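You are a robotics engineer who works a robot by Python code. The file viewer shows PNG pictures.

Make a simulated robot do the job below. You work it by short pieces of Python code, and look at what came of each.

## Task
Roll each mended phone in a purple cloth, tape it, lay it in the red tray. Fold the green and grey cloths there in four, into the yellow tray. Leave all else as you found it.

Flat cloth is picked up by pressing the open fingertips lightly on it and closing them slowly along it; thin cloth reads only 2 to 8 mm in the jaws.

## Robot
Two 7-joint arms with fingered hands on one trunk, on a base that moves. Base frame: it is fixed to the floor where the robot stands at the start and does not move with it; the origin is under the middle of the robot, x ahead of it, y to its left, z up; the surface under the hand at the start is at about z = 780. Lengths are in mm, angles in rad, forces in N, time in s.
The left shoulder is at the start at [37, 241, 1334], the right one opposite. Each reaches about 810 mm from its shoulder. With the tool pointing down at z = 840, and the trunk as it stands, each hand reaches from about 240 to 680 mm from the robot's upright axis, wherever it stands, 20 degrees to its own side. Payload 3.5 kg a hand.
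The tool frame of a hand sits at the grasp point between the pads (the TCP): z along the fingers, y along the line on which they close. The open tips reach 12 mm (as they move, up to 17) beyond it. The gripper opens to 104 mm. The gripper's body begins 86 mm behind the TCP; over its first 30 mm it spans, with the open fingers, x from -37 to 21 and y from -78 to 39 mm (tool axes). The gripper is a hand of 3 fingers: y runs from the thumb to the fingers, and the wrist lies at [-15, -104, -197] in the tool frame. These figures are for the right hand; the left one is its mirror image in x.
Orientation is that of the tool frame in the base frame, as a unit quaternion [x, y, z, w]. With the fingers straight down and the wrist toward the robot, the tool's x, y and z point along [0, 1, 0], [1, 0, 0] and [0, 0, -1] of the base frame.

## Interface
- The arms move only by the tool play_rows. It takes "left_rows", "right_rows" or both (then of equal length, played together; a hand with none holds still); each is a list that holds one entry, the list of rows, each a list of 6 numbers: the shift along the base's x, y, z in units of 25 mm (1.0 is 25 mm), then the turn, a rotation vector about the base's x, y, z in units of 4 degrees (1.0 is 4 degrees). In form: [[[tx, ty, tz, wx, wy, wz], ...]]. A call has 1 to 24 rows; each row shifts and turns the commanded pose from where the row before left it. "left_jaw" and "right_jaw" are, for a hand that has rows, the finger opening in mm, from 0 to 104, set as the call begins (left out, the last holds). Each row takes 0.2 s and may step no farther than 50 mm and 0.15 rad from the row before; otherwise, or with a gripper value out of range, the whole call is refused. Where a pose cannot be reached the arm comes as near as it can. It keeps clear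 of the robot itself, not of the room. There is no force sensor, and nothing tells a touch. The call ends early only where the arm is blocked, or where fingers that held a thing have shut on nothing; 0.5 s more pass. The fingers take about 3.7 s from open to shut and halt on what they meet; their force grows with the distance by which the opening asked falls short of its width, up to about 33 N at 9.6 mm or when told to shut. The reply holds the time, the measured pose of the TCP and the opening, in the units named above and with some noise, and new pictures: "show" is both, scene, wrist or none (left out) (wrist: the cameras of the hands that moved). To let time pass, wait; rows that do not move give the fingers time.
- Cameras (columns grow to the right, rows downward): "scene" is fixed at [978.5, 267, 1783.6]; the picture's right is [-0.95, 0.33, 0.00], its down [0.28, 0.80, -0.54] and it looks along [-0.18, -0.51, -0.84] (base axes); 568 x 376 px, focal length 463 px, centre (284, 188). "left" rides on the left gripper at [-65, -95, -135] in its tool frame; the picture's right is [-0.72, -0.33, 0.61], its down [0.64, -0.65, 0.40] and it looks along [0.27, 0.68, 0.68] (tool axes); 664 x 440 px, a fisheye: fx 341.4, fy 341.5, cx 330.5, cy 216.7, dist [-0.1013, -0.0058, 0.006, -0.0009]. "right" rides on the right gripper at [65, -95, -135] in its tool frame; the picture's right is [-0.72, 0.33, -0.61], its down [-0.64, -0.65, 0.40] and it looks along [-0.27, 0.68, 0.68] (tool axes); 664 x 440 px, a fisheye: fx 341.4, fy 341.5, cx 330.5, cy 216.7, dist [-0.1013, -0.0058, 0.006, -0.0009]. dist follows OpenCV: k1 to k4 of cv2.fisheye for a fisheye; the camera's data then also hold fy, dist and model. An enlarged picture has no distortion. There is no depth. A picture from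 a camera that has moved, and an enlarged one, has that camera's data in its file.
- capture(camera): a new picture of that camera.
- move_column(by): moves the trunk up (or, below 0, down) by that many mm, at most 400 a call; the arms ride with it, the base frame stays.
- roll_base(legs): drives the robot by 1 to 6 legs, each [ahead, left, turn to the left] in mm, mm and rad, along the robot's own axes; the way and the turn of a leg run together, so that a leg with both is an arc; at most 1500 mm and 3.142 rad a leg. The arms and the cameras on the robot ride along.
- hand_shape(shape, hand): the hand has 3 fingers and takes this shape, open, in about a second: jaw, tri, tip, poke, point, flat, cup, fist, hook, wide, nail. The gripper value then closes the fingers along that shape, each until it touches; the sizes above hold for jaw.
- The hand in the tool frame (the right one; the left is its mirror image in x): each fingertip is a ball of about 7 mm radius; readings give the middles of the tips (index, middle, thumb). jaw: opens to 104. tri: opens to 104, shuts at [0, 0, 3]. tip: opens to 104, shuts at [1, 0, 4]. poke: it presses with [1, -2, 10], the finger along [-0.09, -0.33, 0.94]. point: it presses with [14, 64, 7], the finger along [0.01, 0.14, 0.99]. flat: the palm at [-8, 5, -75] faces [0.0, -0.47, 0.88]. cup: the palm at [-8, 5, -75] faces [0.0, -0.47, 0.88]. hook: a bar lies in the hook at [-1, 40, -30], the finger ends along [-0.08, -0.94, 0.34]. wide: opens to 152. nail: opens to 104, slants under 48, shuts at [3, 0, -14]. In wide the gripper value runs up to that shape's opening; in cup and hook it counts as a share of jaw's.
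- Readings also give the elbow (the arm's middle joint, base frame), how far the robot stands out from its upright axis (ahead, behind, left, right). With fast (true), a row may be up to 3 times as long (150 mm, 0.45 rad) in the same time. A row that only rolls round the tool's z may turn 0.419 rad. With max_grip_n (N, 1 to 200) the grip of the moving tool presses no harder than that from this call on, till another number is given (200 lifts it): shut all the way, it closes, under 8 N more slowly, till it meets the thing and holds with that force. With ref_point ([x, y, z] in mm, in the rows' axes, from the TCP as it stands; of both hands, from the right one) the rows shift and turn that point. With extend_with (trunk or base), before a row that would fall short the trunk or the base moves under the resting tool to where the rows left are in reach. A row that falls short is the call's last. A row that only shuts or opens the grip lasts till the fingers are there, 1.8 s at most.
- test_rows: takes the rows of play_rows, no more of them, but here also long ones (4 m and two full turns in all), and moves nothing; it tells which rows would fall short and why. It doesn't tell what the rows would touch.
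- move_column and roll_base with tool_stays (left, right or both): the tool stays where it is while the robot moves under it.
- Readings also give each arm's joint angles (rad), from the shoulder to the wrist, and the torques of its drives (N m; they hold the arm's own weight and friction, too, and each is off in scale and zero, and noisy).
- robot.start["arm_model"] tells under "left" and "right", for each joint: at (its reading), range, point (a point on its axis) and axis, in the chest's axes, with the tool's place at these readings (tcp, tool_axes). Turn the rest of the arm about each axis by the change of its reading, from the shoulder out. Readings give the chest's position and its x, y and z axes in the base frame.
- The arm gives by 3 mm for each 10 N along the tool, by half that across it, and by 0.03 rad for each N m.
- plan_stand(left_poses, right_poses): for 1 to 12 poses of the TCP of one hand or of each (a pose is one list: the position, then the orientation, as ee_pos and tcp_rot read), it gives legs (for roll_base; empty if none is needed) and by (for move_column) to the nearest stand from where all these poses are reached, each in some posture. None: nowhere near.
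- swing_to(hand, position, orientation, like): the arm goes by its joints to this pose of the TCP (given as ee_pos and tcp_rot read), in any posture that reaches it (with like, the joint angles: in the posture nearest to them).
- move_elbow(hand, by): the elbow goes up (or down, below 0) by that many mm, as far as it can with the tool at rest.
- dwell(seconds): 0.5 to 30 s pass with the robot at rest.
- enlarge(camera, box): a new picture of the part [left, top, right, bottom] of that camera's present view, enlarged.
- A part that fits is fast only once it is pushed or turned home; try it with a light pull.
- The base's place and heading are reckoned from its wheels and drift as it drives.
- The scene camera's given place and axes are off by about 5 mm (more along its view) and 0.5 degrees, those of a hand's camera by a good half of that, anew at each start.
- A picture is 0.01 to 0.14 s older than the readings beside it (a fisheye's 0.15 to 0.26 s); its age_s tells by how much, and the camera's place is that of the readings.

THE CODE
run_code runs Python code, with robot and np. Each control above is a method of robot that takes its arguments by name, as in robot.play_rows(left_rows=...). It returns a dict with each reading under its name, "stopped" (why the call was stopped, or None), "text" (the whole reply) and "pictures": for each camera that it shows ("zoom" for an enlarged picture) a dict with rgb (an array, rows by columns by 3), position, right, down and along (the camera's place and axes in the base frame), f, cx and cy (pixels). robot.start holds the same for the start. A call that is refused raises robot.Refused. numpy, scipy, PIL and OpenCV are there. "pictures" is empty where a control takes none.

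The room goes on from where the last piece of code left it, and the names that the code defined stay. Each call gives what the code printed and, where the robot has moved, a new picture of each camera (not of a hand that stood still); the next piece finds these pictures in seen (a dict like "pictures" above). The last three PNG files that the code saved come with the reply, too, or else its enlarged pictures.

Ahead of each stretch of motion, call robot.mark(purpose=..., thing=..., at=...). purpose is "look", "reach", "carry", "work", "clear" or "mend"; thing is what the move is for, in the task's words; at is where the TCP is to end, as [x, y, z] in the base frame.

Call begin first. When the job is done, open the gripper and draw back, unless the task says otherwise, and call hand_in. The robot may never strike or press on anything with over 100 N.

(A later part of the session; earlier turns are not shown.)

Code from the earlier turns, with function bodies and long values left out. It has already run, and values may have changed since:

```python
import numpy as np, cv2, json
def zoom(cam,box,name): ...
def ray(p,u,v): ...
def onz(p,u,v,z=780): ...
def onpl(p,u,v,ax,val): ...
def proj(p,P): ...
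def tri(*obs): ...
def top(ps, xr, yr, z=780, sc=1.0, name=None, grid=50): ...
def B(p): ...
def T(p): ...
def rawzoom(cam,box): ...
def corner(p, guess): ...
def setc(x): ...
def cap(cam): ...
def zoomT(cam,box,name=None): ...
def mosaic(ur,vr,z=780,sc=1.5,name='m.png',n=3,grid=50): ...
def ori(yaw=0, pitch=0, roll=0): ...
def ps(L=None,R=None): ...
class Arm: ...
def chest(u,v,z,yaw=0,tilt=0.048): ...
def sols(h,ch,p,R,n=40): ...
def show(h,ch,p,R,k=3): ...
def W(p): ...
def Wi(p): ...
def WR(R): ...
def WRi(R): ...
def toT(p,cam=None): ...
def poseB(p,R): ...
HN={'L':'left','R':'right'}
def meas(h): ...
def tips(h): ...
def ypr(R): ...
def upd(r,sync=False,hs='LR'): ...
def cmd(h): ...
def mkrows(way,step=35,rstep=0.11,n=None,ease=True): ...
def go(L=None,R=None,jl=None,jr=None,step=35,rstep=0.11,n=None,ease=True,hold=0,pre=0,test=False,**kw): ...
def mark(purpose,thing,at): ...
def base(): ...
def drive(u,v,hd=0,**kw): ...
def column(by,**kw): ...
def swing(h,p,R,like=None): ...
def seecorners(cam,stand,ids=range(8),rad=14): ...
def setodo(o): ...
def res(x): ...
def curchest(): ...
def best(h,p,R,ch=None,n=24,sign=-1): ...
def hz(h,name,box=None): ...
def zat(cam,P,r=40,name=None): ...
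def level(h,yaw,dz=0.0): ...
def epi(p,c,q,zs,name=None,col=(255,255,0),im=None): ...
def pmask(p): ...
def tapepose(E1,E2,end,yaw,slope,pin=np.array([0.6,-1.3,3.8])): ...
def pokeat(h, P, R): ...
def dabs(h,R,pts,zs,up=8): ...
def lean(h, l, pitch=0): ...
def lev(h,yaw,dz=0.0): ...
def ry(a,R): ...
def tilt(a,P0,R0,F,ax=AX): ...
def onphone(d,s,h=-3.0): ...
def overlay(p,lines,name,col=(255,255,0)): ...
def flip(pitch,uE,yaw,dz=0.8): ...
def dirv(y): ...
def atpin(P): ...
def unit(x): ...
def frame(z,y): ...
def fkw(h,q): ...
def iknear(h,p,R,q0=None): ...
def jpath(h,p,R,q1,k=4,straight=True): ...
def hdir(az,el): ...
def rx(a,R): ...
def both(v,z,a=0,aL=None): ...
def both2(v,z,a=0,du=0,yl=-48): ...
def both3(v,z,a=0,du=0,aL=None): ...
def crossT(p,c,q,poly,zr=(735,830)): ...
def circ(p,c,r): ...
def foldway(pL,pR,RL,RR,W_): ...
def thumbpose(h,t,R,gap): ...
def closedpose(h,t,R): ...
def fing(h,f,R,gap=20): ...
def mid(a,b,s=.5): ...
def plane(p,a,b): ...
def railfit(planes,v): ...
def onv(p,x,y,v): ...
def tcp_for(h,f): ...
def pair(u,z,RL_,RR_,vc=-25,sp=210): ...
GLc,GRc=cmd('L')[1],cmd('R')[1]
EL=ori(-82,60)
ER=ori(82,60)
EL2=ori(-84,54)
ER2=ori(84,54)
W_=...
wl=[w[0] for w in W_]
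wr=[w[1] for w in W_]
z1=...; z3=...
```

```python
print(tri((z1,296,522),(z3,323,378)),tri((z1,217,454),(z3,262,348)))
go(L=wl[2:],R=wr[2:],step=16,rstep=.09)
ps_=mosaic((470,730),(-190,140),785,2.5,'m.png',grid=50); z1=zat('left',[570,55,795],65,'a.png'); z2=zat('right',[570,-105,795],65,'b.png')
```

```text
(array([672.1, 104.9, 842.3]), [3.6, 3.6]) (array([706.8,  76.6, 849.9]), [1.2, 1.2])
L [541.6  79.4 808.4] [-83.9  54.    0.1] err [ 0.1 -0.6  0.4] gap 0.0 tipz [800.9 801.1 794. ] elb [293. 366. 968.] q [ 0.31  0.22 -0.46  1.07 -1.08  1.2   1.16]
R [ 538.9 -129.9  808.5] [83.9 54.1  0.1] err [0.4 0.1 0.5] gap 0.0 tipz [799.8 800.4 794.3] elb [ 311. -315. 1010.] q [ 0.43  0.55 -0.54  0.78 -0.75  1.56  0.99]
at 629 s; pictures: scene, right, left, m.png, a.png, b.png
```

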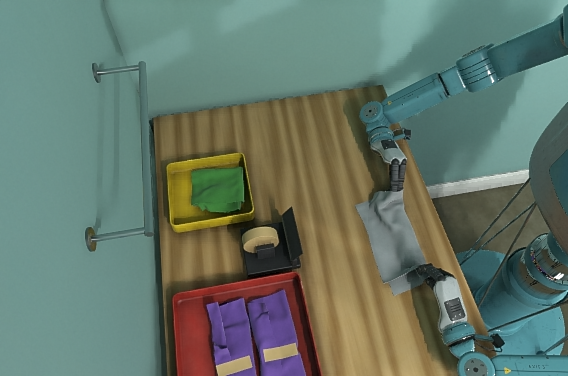

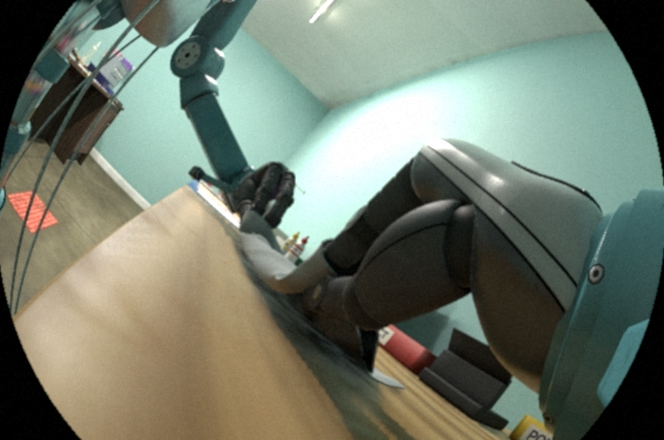

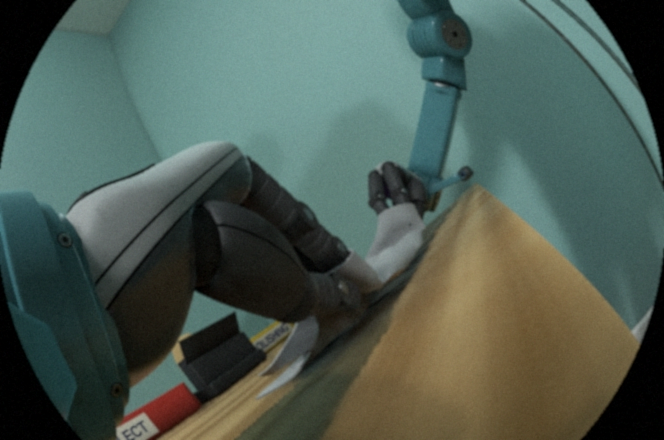

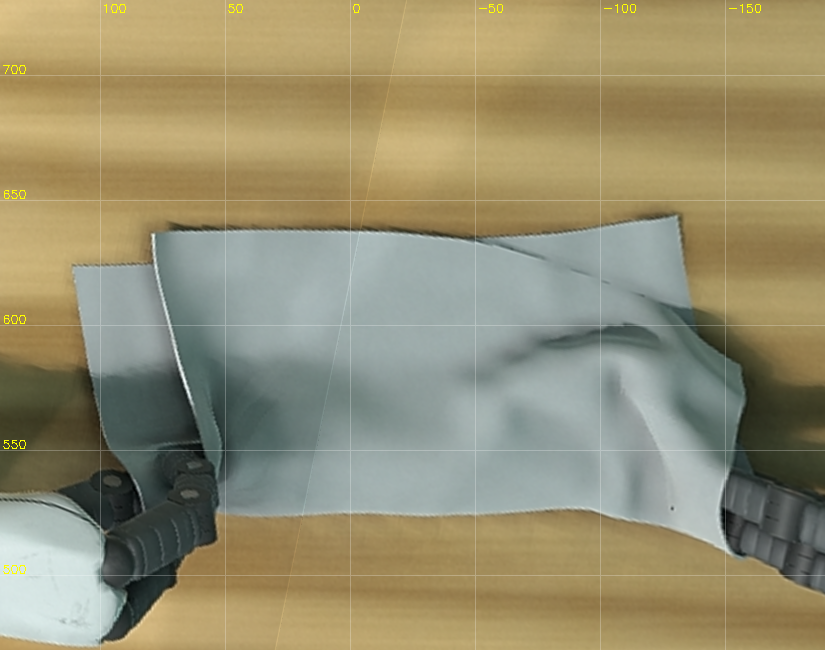

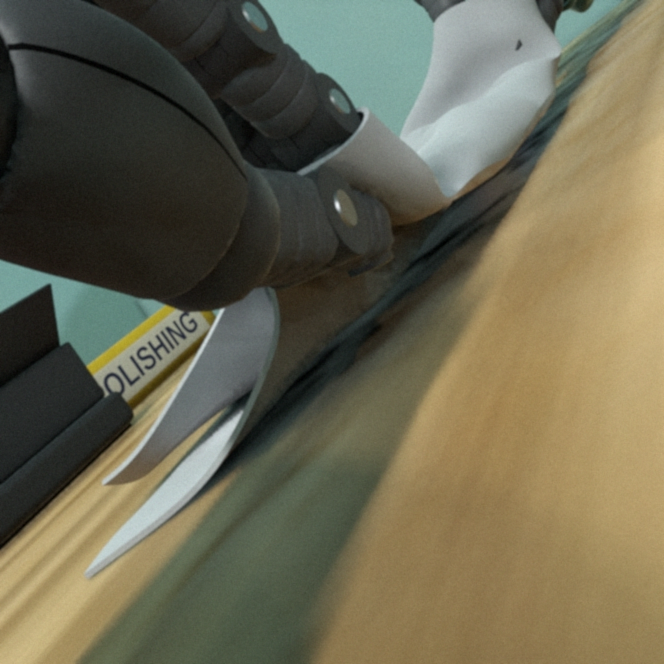

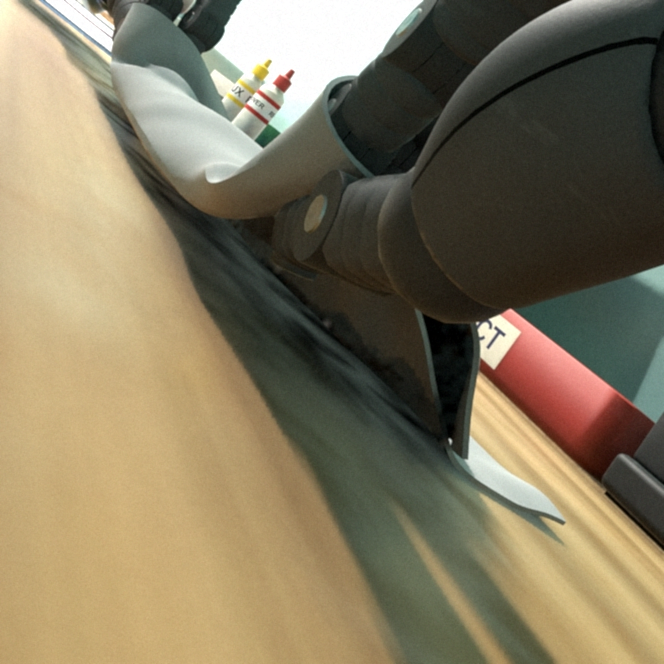

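```python
def sidegrip(sgn,az,el,phi):
    z=hdir(sgn*az,el); side=hdir(sgn*(az-90),0); up=np.cross(side,z)*sgn
    if up[2]<0: up=-up
    return frame(z,np.cos(np.radians(phi))*side+np.sin(np.radians(phi))*up)
HL=sidegrip(-1,64,-8,14); HR=sidegrip(1,64,-8,14); FL=sidegrip(-1,66,-18,22); FR=sidegrip(1,66,-18,22)
for R_ in (HR,FR):
    print(R_.round(2),'wrist',(R_@[-15,-104,-197]).round(),'df',(R_@[0,-.57,.82]).round(2),'low',min((R_@q)[2] for q in ([-37,-78,-86],[-28,-58,-50],[-28,50,-60],[-20,10,0],[-37,39,-86])).round())
W_=[pair(565,835,EL2,ER2),pair(610,885,mid(EL2,HL,.4),mid(ER2,HR,.4)),pair(645,925,HL,HR)]
W2_=[pair(632,885,HL,HR),pair(592,858,mid(HL,FL),mid(HR,FR)),pair(556,832,FL,FR),pair(538,824,FL,FR)]
wl=[w[0] for w in W_]; wr=[w[1] for w in W_]
if go(L=wl+[w[0] for w in W2_],R=wr+[w[1] for w in W2_],test=True,step=20,rstep=.09):
    mark('mend','grey cloth',wr[-1][0])
    go(L=wl,R=wr,step=20,rstep=.09,hold=3)
    z3=zat('scene',[655,-25,880],135,'c.png'); z1=zat('left',[655,60,880],75,'a.png'); z2=zat('right',[655,-110,880],75,'b.png')
```

```text
[[-0.16  0.89  0.43]
 [ 0.23 -0.4   0.89]
 [ 0.96  0.24 -0.14]] wrist [-175. -138.  -12.] df [-0.15  0.96 -0.25] low -42.0
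[[-0.23  0.89  0.39]
 [ 0.41 -0.27  0.87]
 [ 0.88  0.36 -0.31]] wrist [-166. -149.   11.] df [-0.19  0.87 -0.46] low -34.0
29 rows: every row is in reach
L [645.8  80.  925.5] [ 23.9  13.9 -81.7] err [-0.7 -0.   0.5] gap 0.0 tipz [924.5 909.2 914.7] elb [218. 333. 950.] q [ 0.06  0.11 -0.43  1.62 -0.68  0.09  2.06]
R [ 643.6 -130.4  926. ] [-23.9  13.9  82. ] err [ 0.1 -0.4  1. ] gap 0.0 tipz [920.1 908.3 913.8] elb [ 206. -327.  993.] q [ 0.01  0.57 -0.29  1.62 -0.24  0.32  2.04]
at 635 s; pictures: scene, right, left, c.png, a.png, b.png
```

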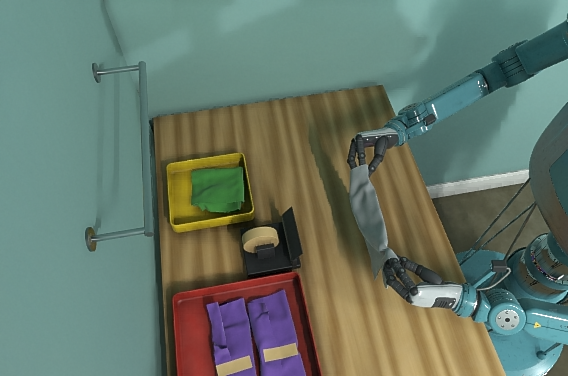

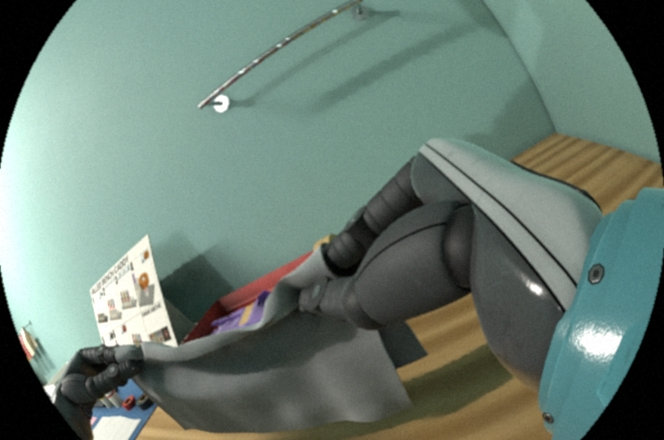

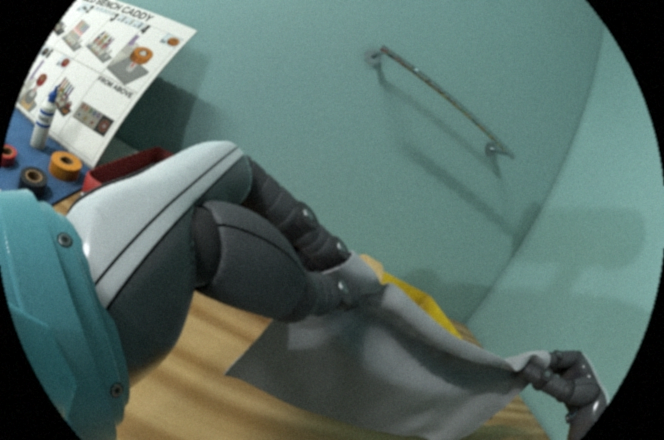

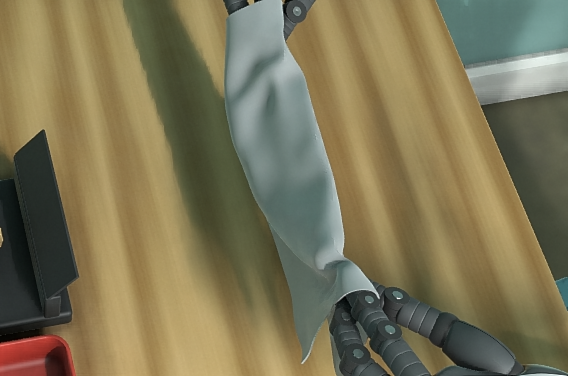

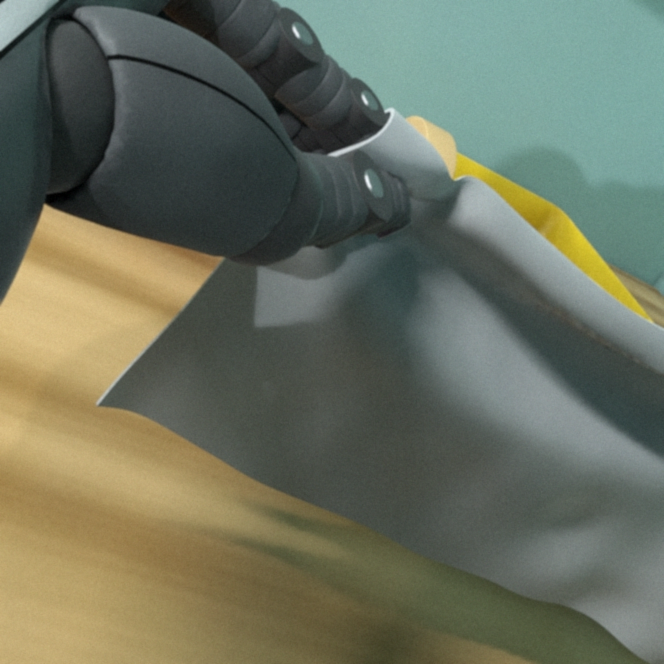

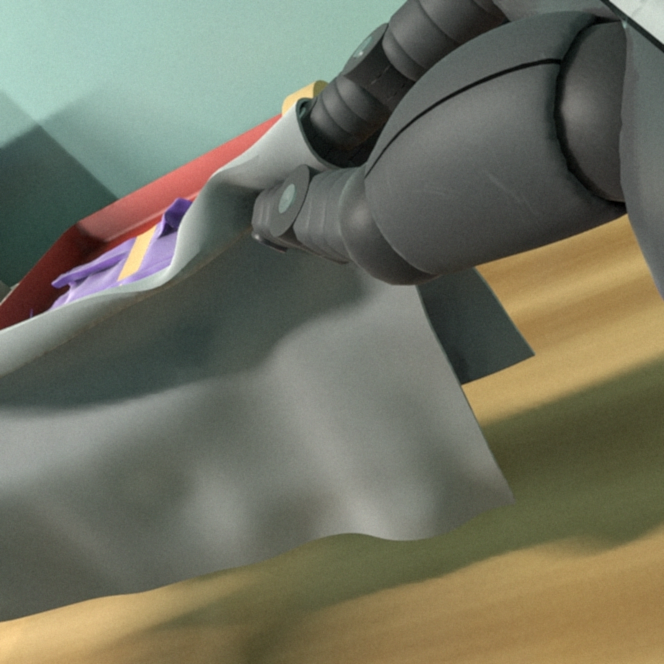

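```python
q1=zoomT('left',[380,300,600,440],'a.png'); q2=zoomT('right',[90,320,270,440],'b.png'); z3=zat('scene',[655,-25,870],150,'c.png')
def onu(p,x,y,u):
    o,d=ray(p,x,y); return (o+d*(u-o[0])/d[0]).round(1)
for u in (640,650,660,670,680): print(u,'FBL',onu(z1,98,404,u),'FBR',onu(z2,515,498,u),'BBR',onu(z2,535,354,u))
print(tips('L').round(),tips('R').round())
```

```text
640 FBL [640.  109.4 837.6] FBR [ 640.  -134.1  815.5] BBR [ 640.  -160.7  856.5]
650 FBL [650.  106.8 827.8] FBR [ 650.  -129.7  804. ] BBR [ 650.  -158.1  847.9]
660 FBL [660.  104.1 818.1] FBR [ 660.  -125.2  792.6] BBR [ 660.  -155.5  839.2]
670 FBL [670.  101.5 808.3] FBR [ 670.  -120.8  781.1] BBR [ 670.  -152.9  830.6]
680 FBL [680.   98.9 798.6] FBR [ 680.  -116.4  769.6] BBR [ 680.  -150.3  821.9]
[[649.  76. 932.]
 [651.  80. 916.]
 [642.  74. 922.]] [[ 645. -127.  927.]
 [ 649. -130.  915.]
 [ 638. -126.  921.]]
at 636 s; pictures: a.png, b.png, c.png
```

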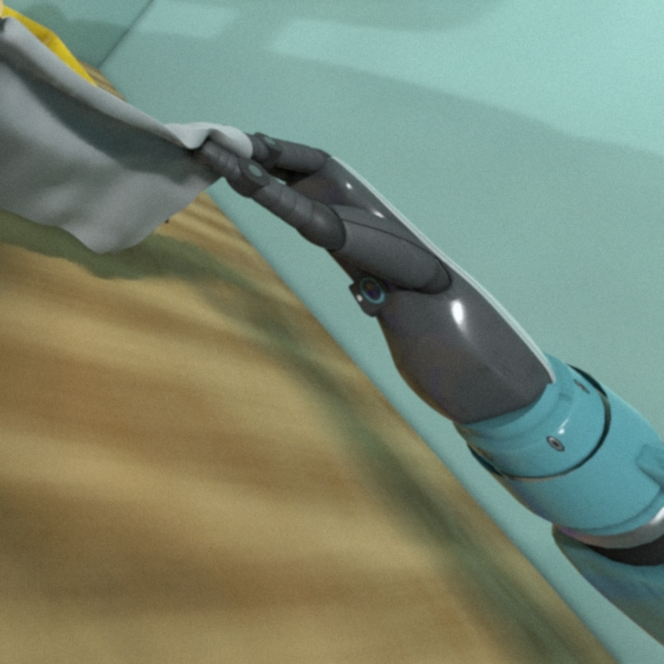

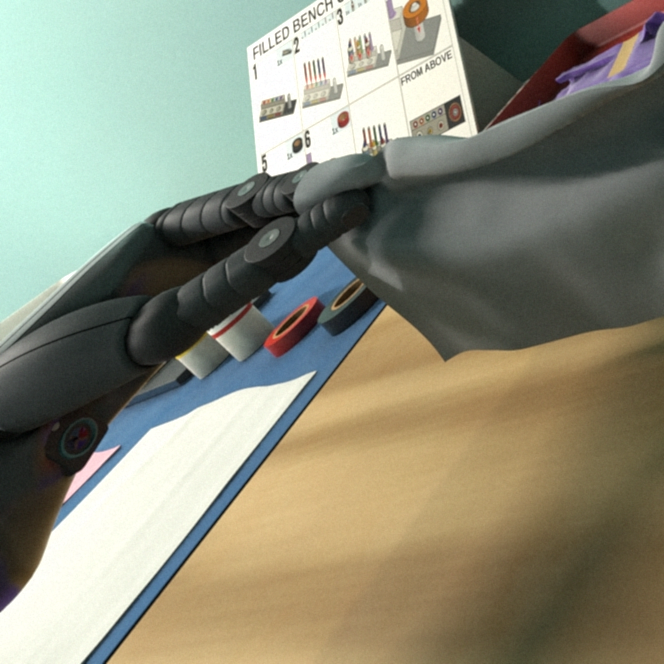

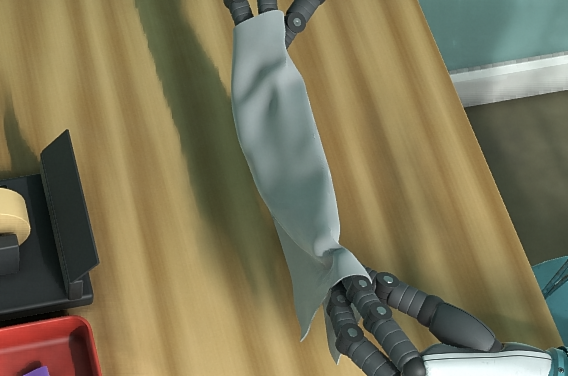

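```python
print('FBL',tri((z1,98,404),(q2,446,361)),tri((z1,98,404),(q2,446,361),(z3,337,364)))
print('FBR',tri((z2,515,498),(q1,135,245)),tri((z2,515,498),(q1,100,253)))
print('BBR',tri((z2,535,354),(q1,167,222)))
print('BBL',[onz(z3,302,342,z).round() for z in (810,820,830,840)])
```

```text
FBL (array([648. , 107.2, 828.8]), [0.7, 0.7]) (array([647.5, 107. , 829.1]), [0.9, 0.7, 0.4])
FBR (array([ 636.2, -136.9,  825.3]), [3.6, 3.6]) (array([ 648.7, -129.6,  802.7]), [1.8, 1.8])
BBR (array([ 646.2, -159. ,  850.3]), [0.6, 0.6])
BBL [array([663.,  78., 810.]), array([665.,  82., 820.]), array([668.,  85., 830.]), array([671.,  89., 840.])]
at 636 s; pictures: none, as the robot has not moved
```

```python
HR=sidegrip(1,64,-12,0); FR=sidegrip(1,66,-18,0)
print((FR@[-15,-104,-197]).round(),min((FR@q)[2] for q in ([-37,-78,-86],[-28,-58,-50],[-28,50,-60],[-20,10,0],[-37,39,-86])).round())
wl=[([652,79,915],mid(HL,EL,.6)),([648,78,900],EL),([632,78,878],EL),([592,78,850],EL),([558,78,822],EL2),([543,78,808],EL2)]
wr=[([640,-130,925],mid(cmd('R')[1],HR,.6)),([636,-130,915],HR),([618,-130,892],HR),([576,-130,860],mid(HR,FR)),([540,-130,830],FR),([524,-130,816],FR)]
if go(L=wl,R=wr,test=True,step=16,rstep=.09):
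    mark('carry','grey cloth',wr[-1][0])
    go(L=wl,R=wr,step=16,rstep=.09)
    ps_=mosaic((470,730),(-190,140),785,2.5,'m.png',grid=50); z1=zat('left',[570,55,795],65,'a.png'); z2=zat('right',[560,-105,795],65,'b.png')
```

```text
[-173. -133.   47.] -19.0
28 rows: every row is in reach
L [543.9  78.7 809.3] [-84.1  54.2  -0.1] err [0.9 0.7 1.3] gap 0.0 tipz [802.8 802.7 795.2] elb [298. 369. 970.] q [ 0.34  0.24 -0.5   1.06 -1.04  1.19  1.15]
R [ 524.  -130.1  816.7] [-24.    0.1  72.2] err [-0.  -0.1  0.7] gap 0.0 tipz [810.  797.8 805.9] elb [ 119. -329. 1007.] q [-0.34  0.58 -0.27  1.7  -0.22  0.25  1.97]
at 643 s; pictures: scene, right, left, m.png, a.png, b.png
```

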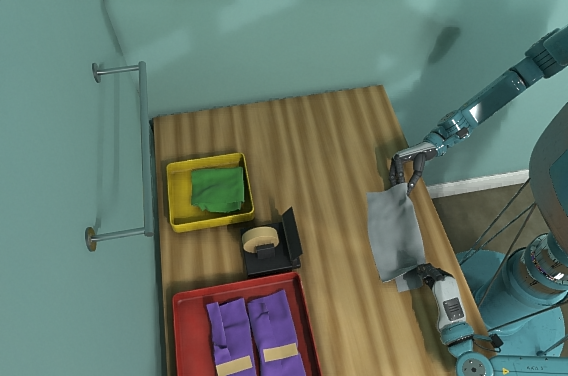

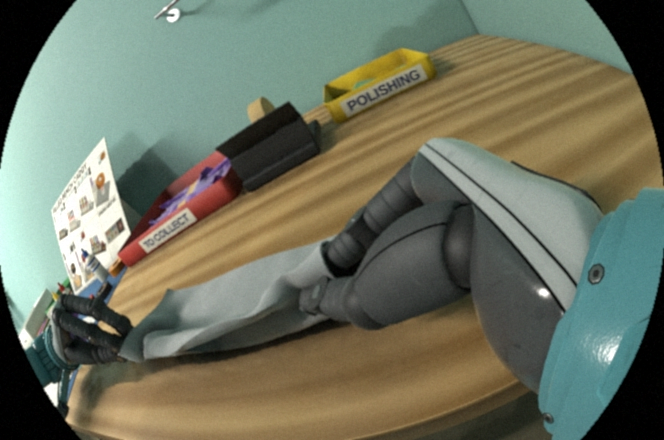

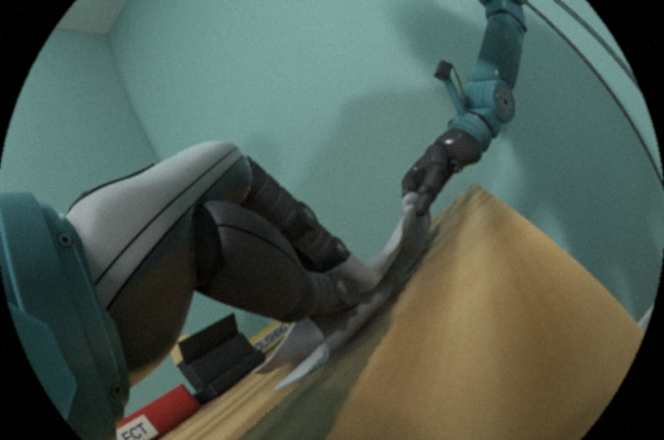

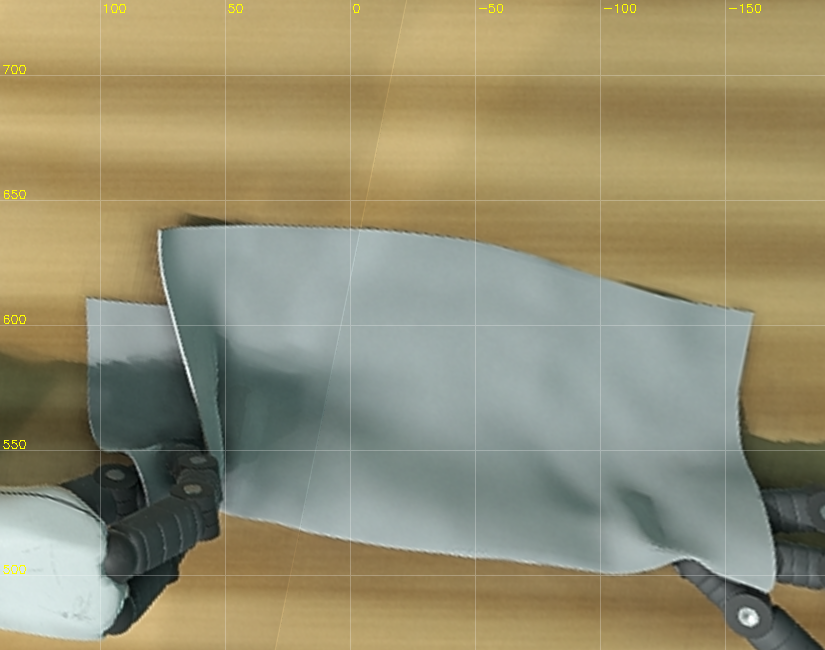

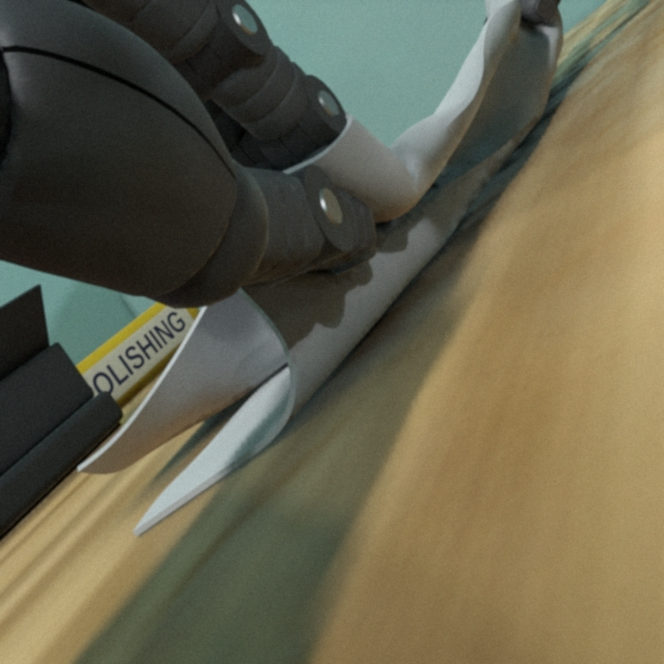

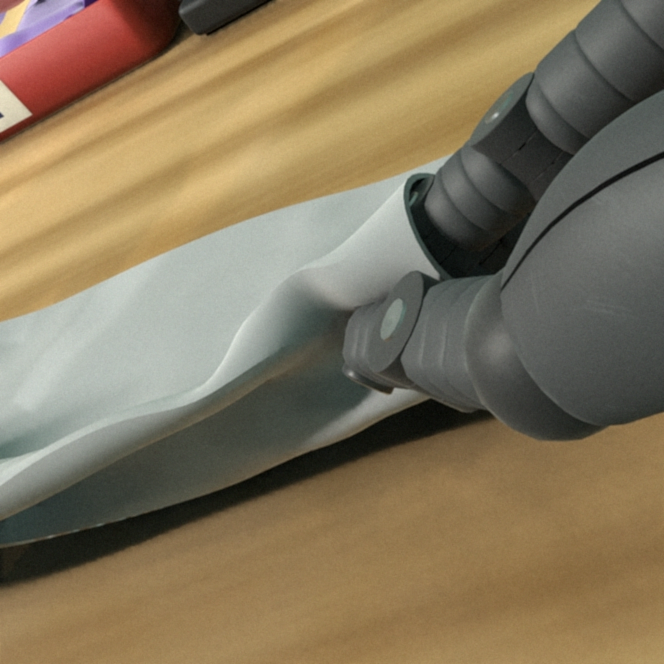

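```python
wl=[([538,78,808],EL2),([533,78,807],EL2)]; wr=[([520,-130,820],mid(FR,ER2)),([520,-130,807],ER2)]
if go(L=wl,R=wr,test=True,step=16,rstep=.1):
    mark('mend','grey cloth',[540,-130,807])
    go(L=wl,R=wr,step=16,rstep=.1)
    z2a=zat('right',[560,-115,795],60,'a.png')
    go(R=[([520,-130,809],ER2),([540,-129,809],ER2)],n=4,jr=16,pre=3)
    z2=zat('right',[560,-115,795],60,'b.png'); ps_=mosaic((470,730),(-190,140),785,2.5,'m.png',grid=50)
```

```text
20 rows: every row is in reach
L [534.5  79.  808.2] [-84.2  54.2   0.1] err [1.5 1.  1.2] gap 0.0 tipz [801.7 801.6 794.1] elb [289. 373. 968.] q [ 0.3   0.25 -0.5   1.1  -1.04  1.18  1.15]
R [ 519.9 -129.7  807.7] [84.1 54.   0.3] err [-0.1  0.3  0.7] gap 0.0 tipz [798.9 799.2 793.3] elb [ 289. -319. 1003.] q [ 0.34  0.56 -0.46  0.89 -0.8   1.54  1.02]
R [ 539.6 -128.9  809.8] [84.1 54.   0.3] err [-0.4  0.1  0.8] gap 15.3 tipz [813.  813.  787.7] elb [ 311. -310. 1007.] q [ 0.42  0.53 -0.48  0.79 -0.81  1.57  1.02]
at 650 s; pictures: scene, right, left, a.png, b.png, m.png
```

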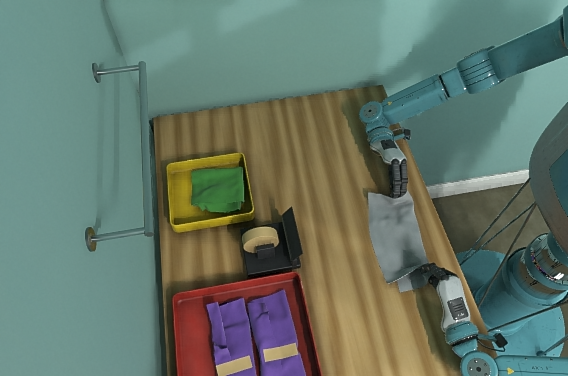

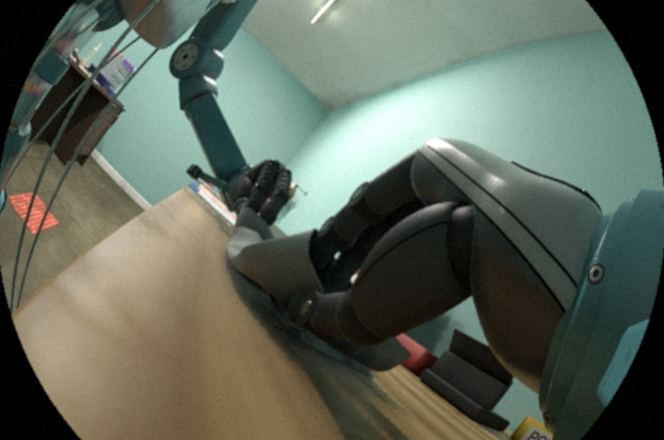

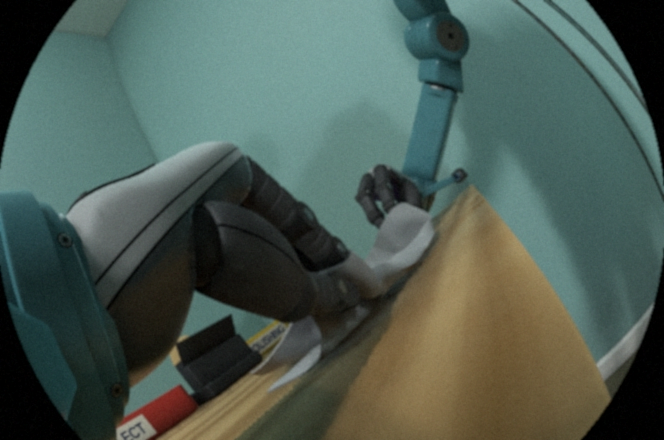

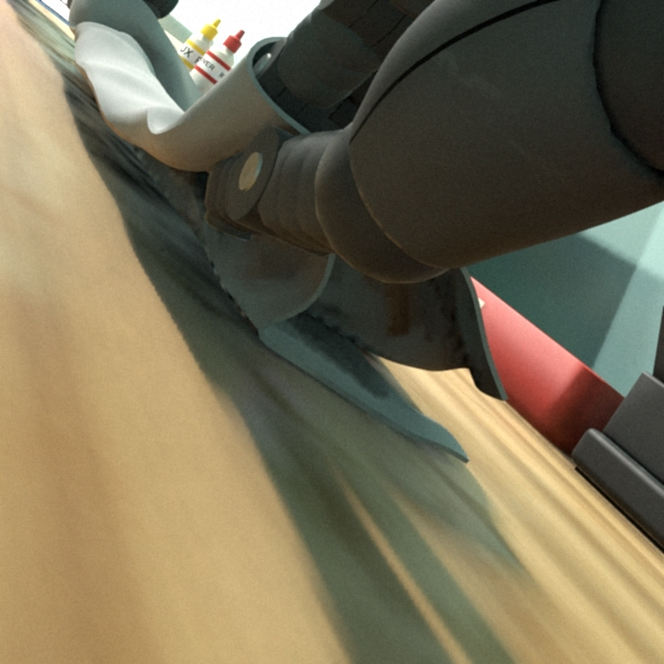

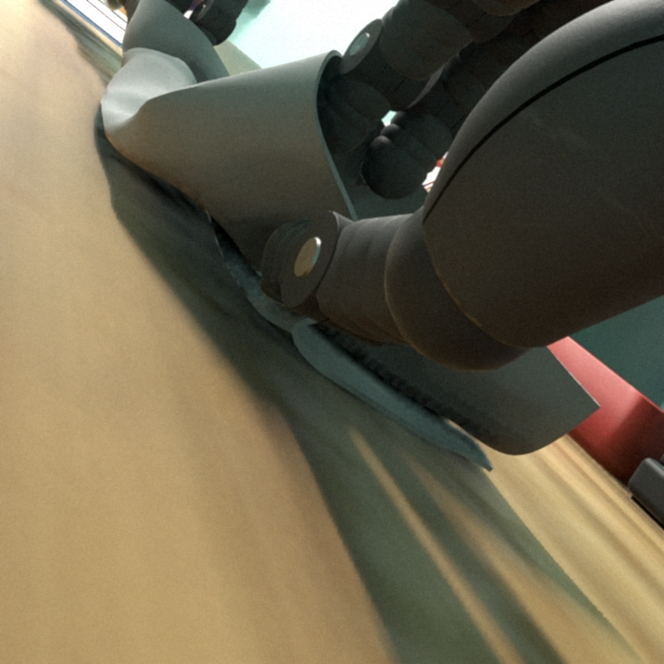

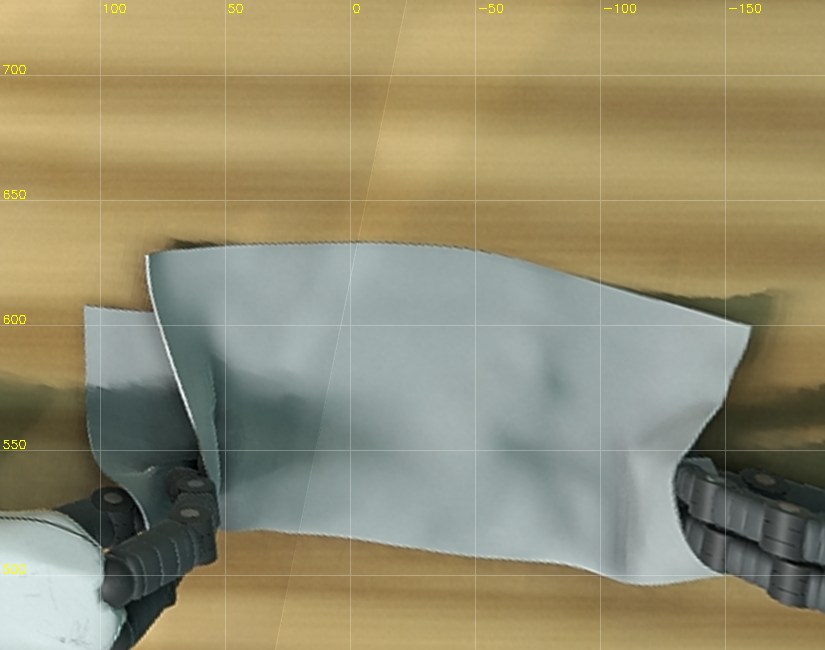

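```python
go(R=[([540,-127,808],ER2)],n=2,jr=0,hold=3,max_grip_n=15)
z2=zat('right',[550,-115,795],50,'a.png')
ML=sidegrip(-1,72,-18,55); MR=sidegrip(1,72,-18,55)
wl=[([556,78,835],EL2),([605,79,885],mid(EL2,ML)),([645,79,925],ML)]
wr=[([560,-128,835],ER2),([607,-129,885],mid(ER2,MR)),([645,-129,925],MR)]
if go(L=wl,R=wr,test=True,step=20,rstep=.09):
    go(L=wl,R=wr,step=20,rstep=.09,hold=3)
    z3=zat('scene',[655,-25,870],150,'c.png'); l=cap('left'); r_=cap('right')
```

```text
R [ 540.  -126.7  808.8] [84.1 54.   0.3] err [-0.   0.3  0.8] gap 0.0 tipz [802.3 800.7 793.2] elb [ 311. -309. 1006.] q [ 0.42  0.52 -0.48  0.78 -0.82  1.57  1.01]
13 rows: every row is in reach
L [646.2  80.6 926.4] [ -5.5  51.2 -60.6] err [1.2 1.6 1.4] gap 0.0 tipz [924.2 914.5 912.4] elb [273. 350. 960.] q [ 0.24  0.16 -0.36  1.36 -0.82  0.67  1.65]
R [ 645.2 -129.2  925.6] [ 6.  51.3 60.5] err [ 0.2 -0.2  0.6] gap 0.0 tipz [924.4 913.  912.6] elb [ 272. -314.  995.] q [ 0.26  0.52 -0.26  1.21 -0.53  0.99  1.66]
at 655 s; pictures: scene, right, left, a.png, c.png
```

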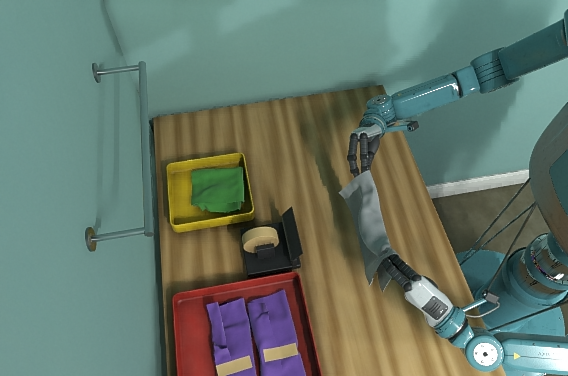

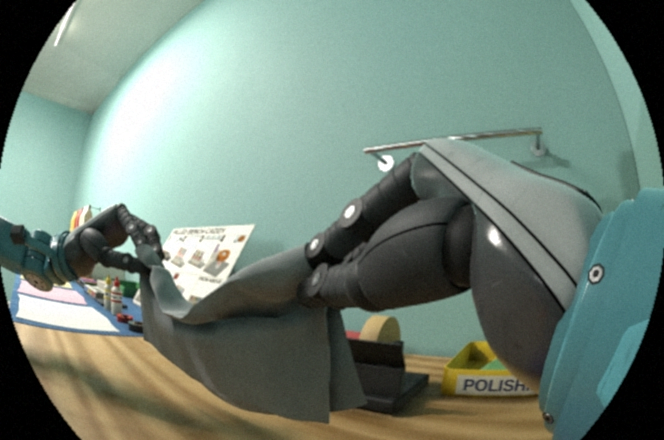

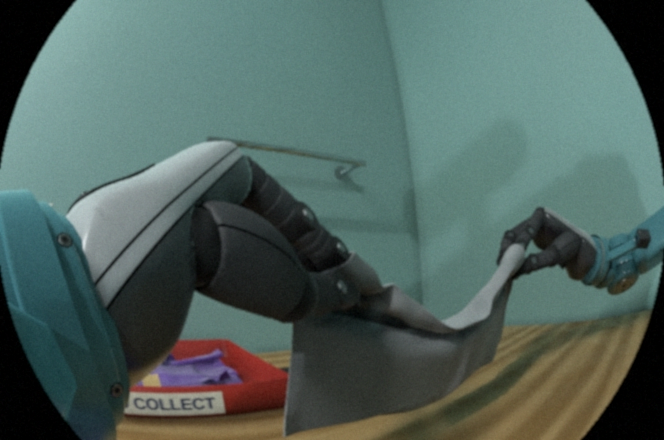

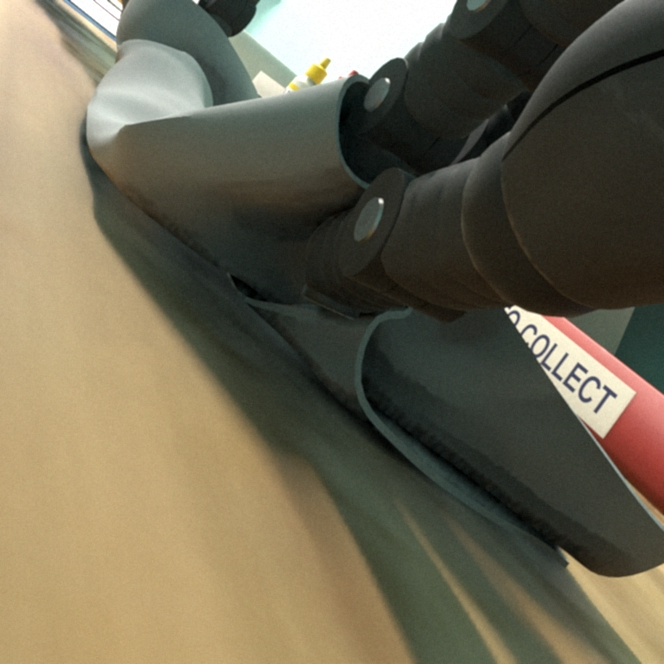

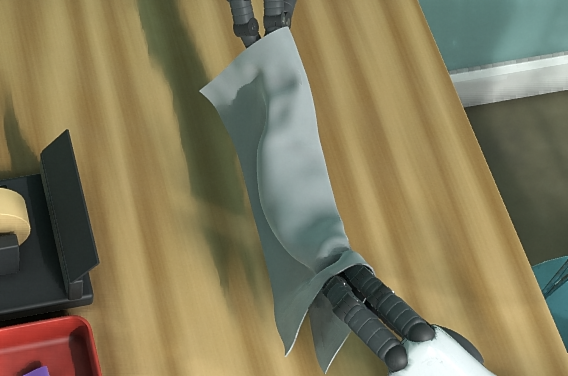

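```python
q1=zoomT('left',[400,220,560,400],'a.png'); q2=zoomT('right',[110,240,390,440],'b.png'); z3=zat('scene',[660,-15,865],155,'c.png')
print('FBL',tri((l,286,435),(r_,143,337))); print('FBR',tri((r_,329,422),(l,493,358))); 
```

```text
FBL (array([658.7, 114.3, 838.7]), [1.0, 1.0])
FBR (array([ 671.1, -123.6,  829.7]), [2.8, 2.8])
at 655 s; pictures: a.png, b.png, c.png
```

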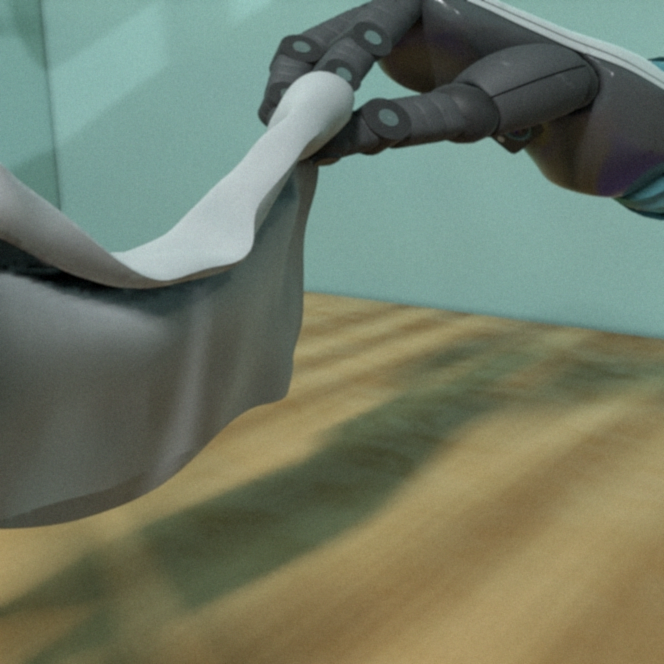

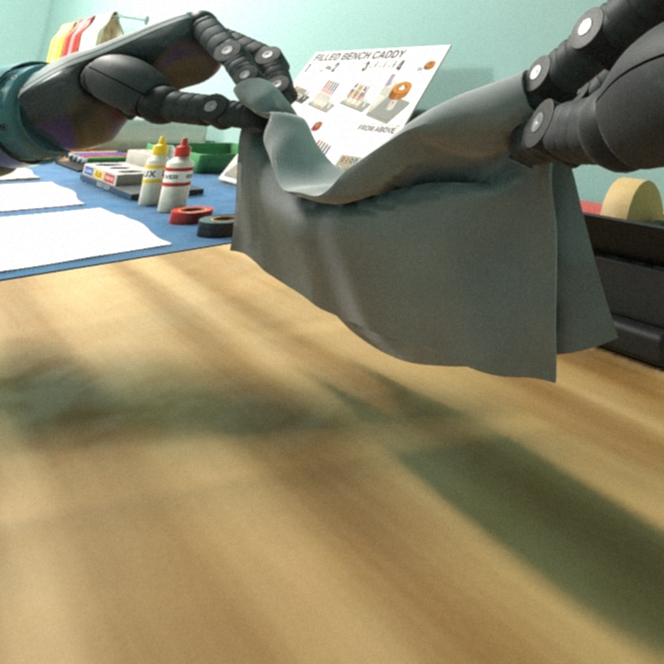

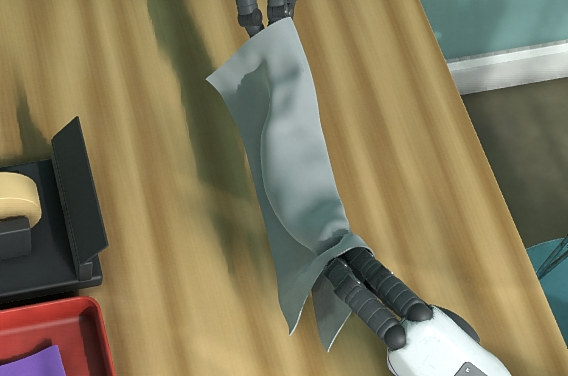

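```python
print('FBL',tri((q2,231,251),(z3,329,352))); print('FBR',tri((q2,555,381),(q1,286,397))); print('BBR',tri((q2,617,338),(z3,205,79)))
print('BBL',[onz(z3,290,335,z).round() for z in (820,830,840,850)])
pl,_=cmd('L'); pr,_=cmd('R')
go(L=[(pl+[0,3,0],ML)],R=[(pr+[0,-5,0],MR)],n=2,hold=2)
q1=zoomT('left',[270,230,560,440],'a.png'); q2=zoomT('right',[110,230,400,440],'b.png'); z3=zat('scene',[660,-15,865],155,'c.png')
```

```text
FBL (array([659.2, 113.8, 835.2]), [1.2, 1.2])
FBR (array([ 671.9, -122.8,  826.8]), [4.0, 4.0])
BBR (array([ 690.1, -140. ,  844.6]), [0.5, 0.5])
BBL [array([680.,  90., 820.]), array([682.,  93., 830.]), array([685.,  97., 840.]), array([687., 100., 850.])]
L [646.2  83.2 926.5] [ -5.6  51.1 -60.5] err [1.2 1.2 1.5] gap 0.0 tipz [924.3 914.6 912.5] elb [271. 352. 960.] q [ 0.24  0.17 -0.35  1.36 -0.82  0.67  1.66]
R [ 645.2 -134.4  925.4] [ 6.  51.3 60.5] err [ 0.2 -0.4  0.4] gap 0.0 tipz [924.2 912.8 912.4] elb [ 272. -315.  996.] q [ 0.26  0.53 -0.26  1.2  -0.52  1.    1.66]
at 656 s; pictures: scene, right, a.png, b.png, c.png
```

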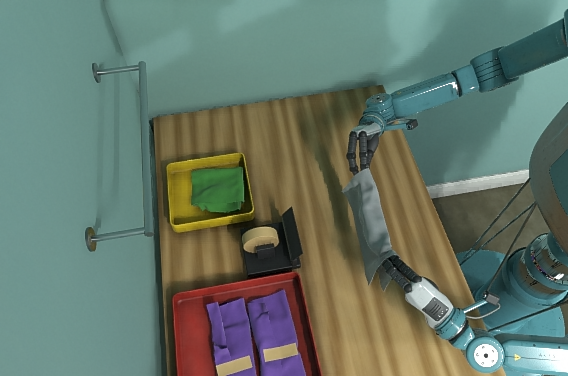

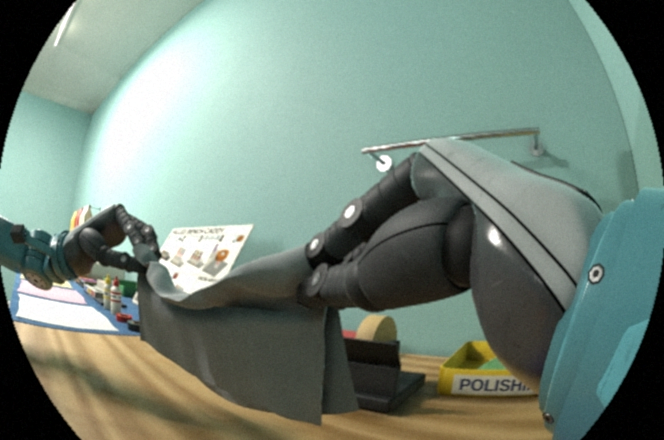

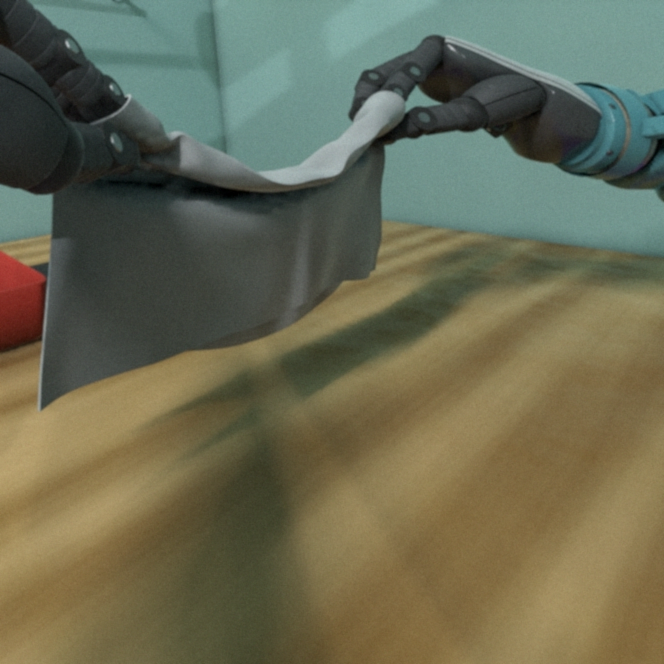

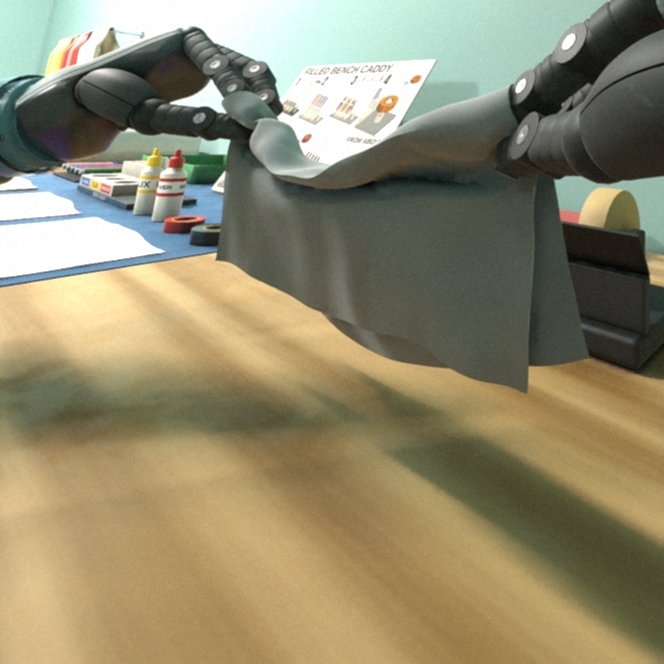

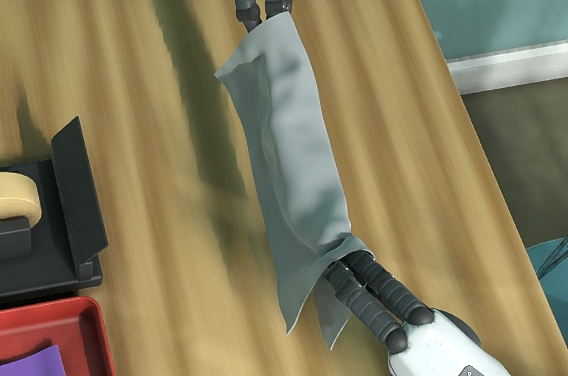

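```python
FR=sidegrip(1,80,-35,68); FL=ori(-84,54)
print((FR@[-15,-104,-197]).round(),min((FR@q)[2] for q in ([-37,-78,-86],[-28,-58,-50],[-28,50,-60],[-20,10,0],[-37,39,-86])).round())
wl=[([655,82,895],mid(ML,FL,.4)),([642,82,872],mid(ML,FL,.7)),([595,82,850],FL),([555,82,828],FL),([528,82,808],FL)]
wr=[([652,-134,900],mid(MR,FR,.4)),([638,-134,880],mid(MR,FR,.7)),([590,-134,856],FR),([550,-134,831],FR),([522,-134,810],FR)]
if go(L=wl,R=wr,test=True,step=16,rstep=.09):
    mark('carry','grey cloth',wr[-1][0])
    go(L=wl,R=wr,step=16,rstep=.09)
    ps_=mosaic((450,710),(-190,140),785,2.5,'m.png',grid=50); z1=zat('left',[555,55,795],65,'a.png'); z2=zat('right',[550,-110,795],65,'b.png')
```

```text
[ -63. -212.   29.] -24.0
17 rows: every row is in reach
L [529.   83.  809.1] [-83.8  54.   -0.2] err [1.  1.  1.1] gap 0.0 tipz [800.8 802.8 794.5] elb [283. 380. 967.] q [ 0.29  0.28 -0.52  1.14 -1.02  1.16  1.15]
R [ 521.8 -134.3  810.6] [45.  49.8 28.3] err [-0.2 -0.3  0.6] gap 0.0 tipz [806.3 799.5 797.2] elb [ 229. -333.  997.] q [ 0.1   0.6  -0.33  1.15 -0.68  1.22  1.32]
at 660 s; pictures: scene, right, left, m.png, a.png, b.png
```

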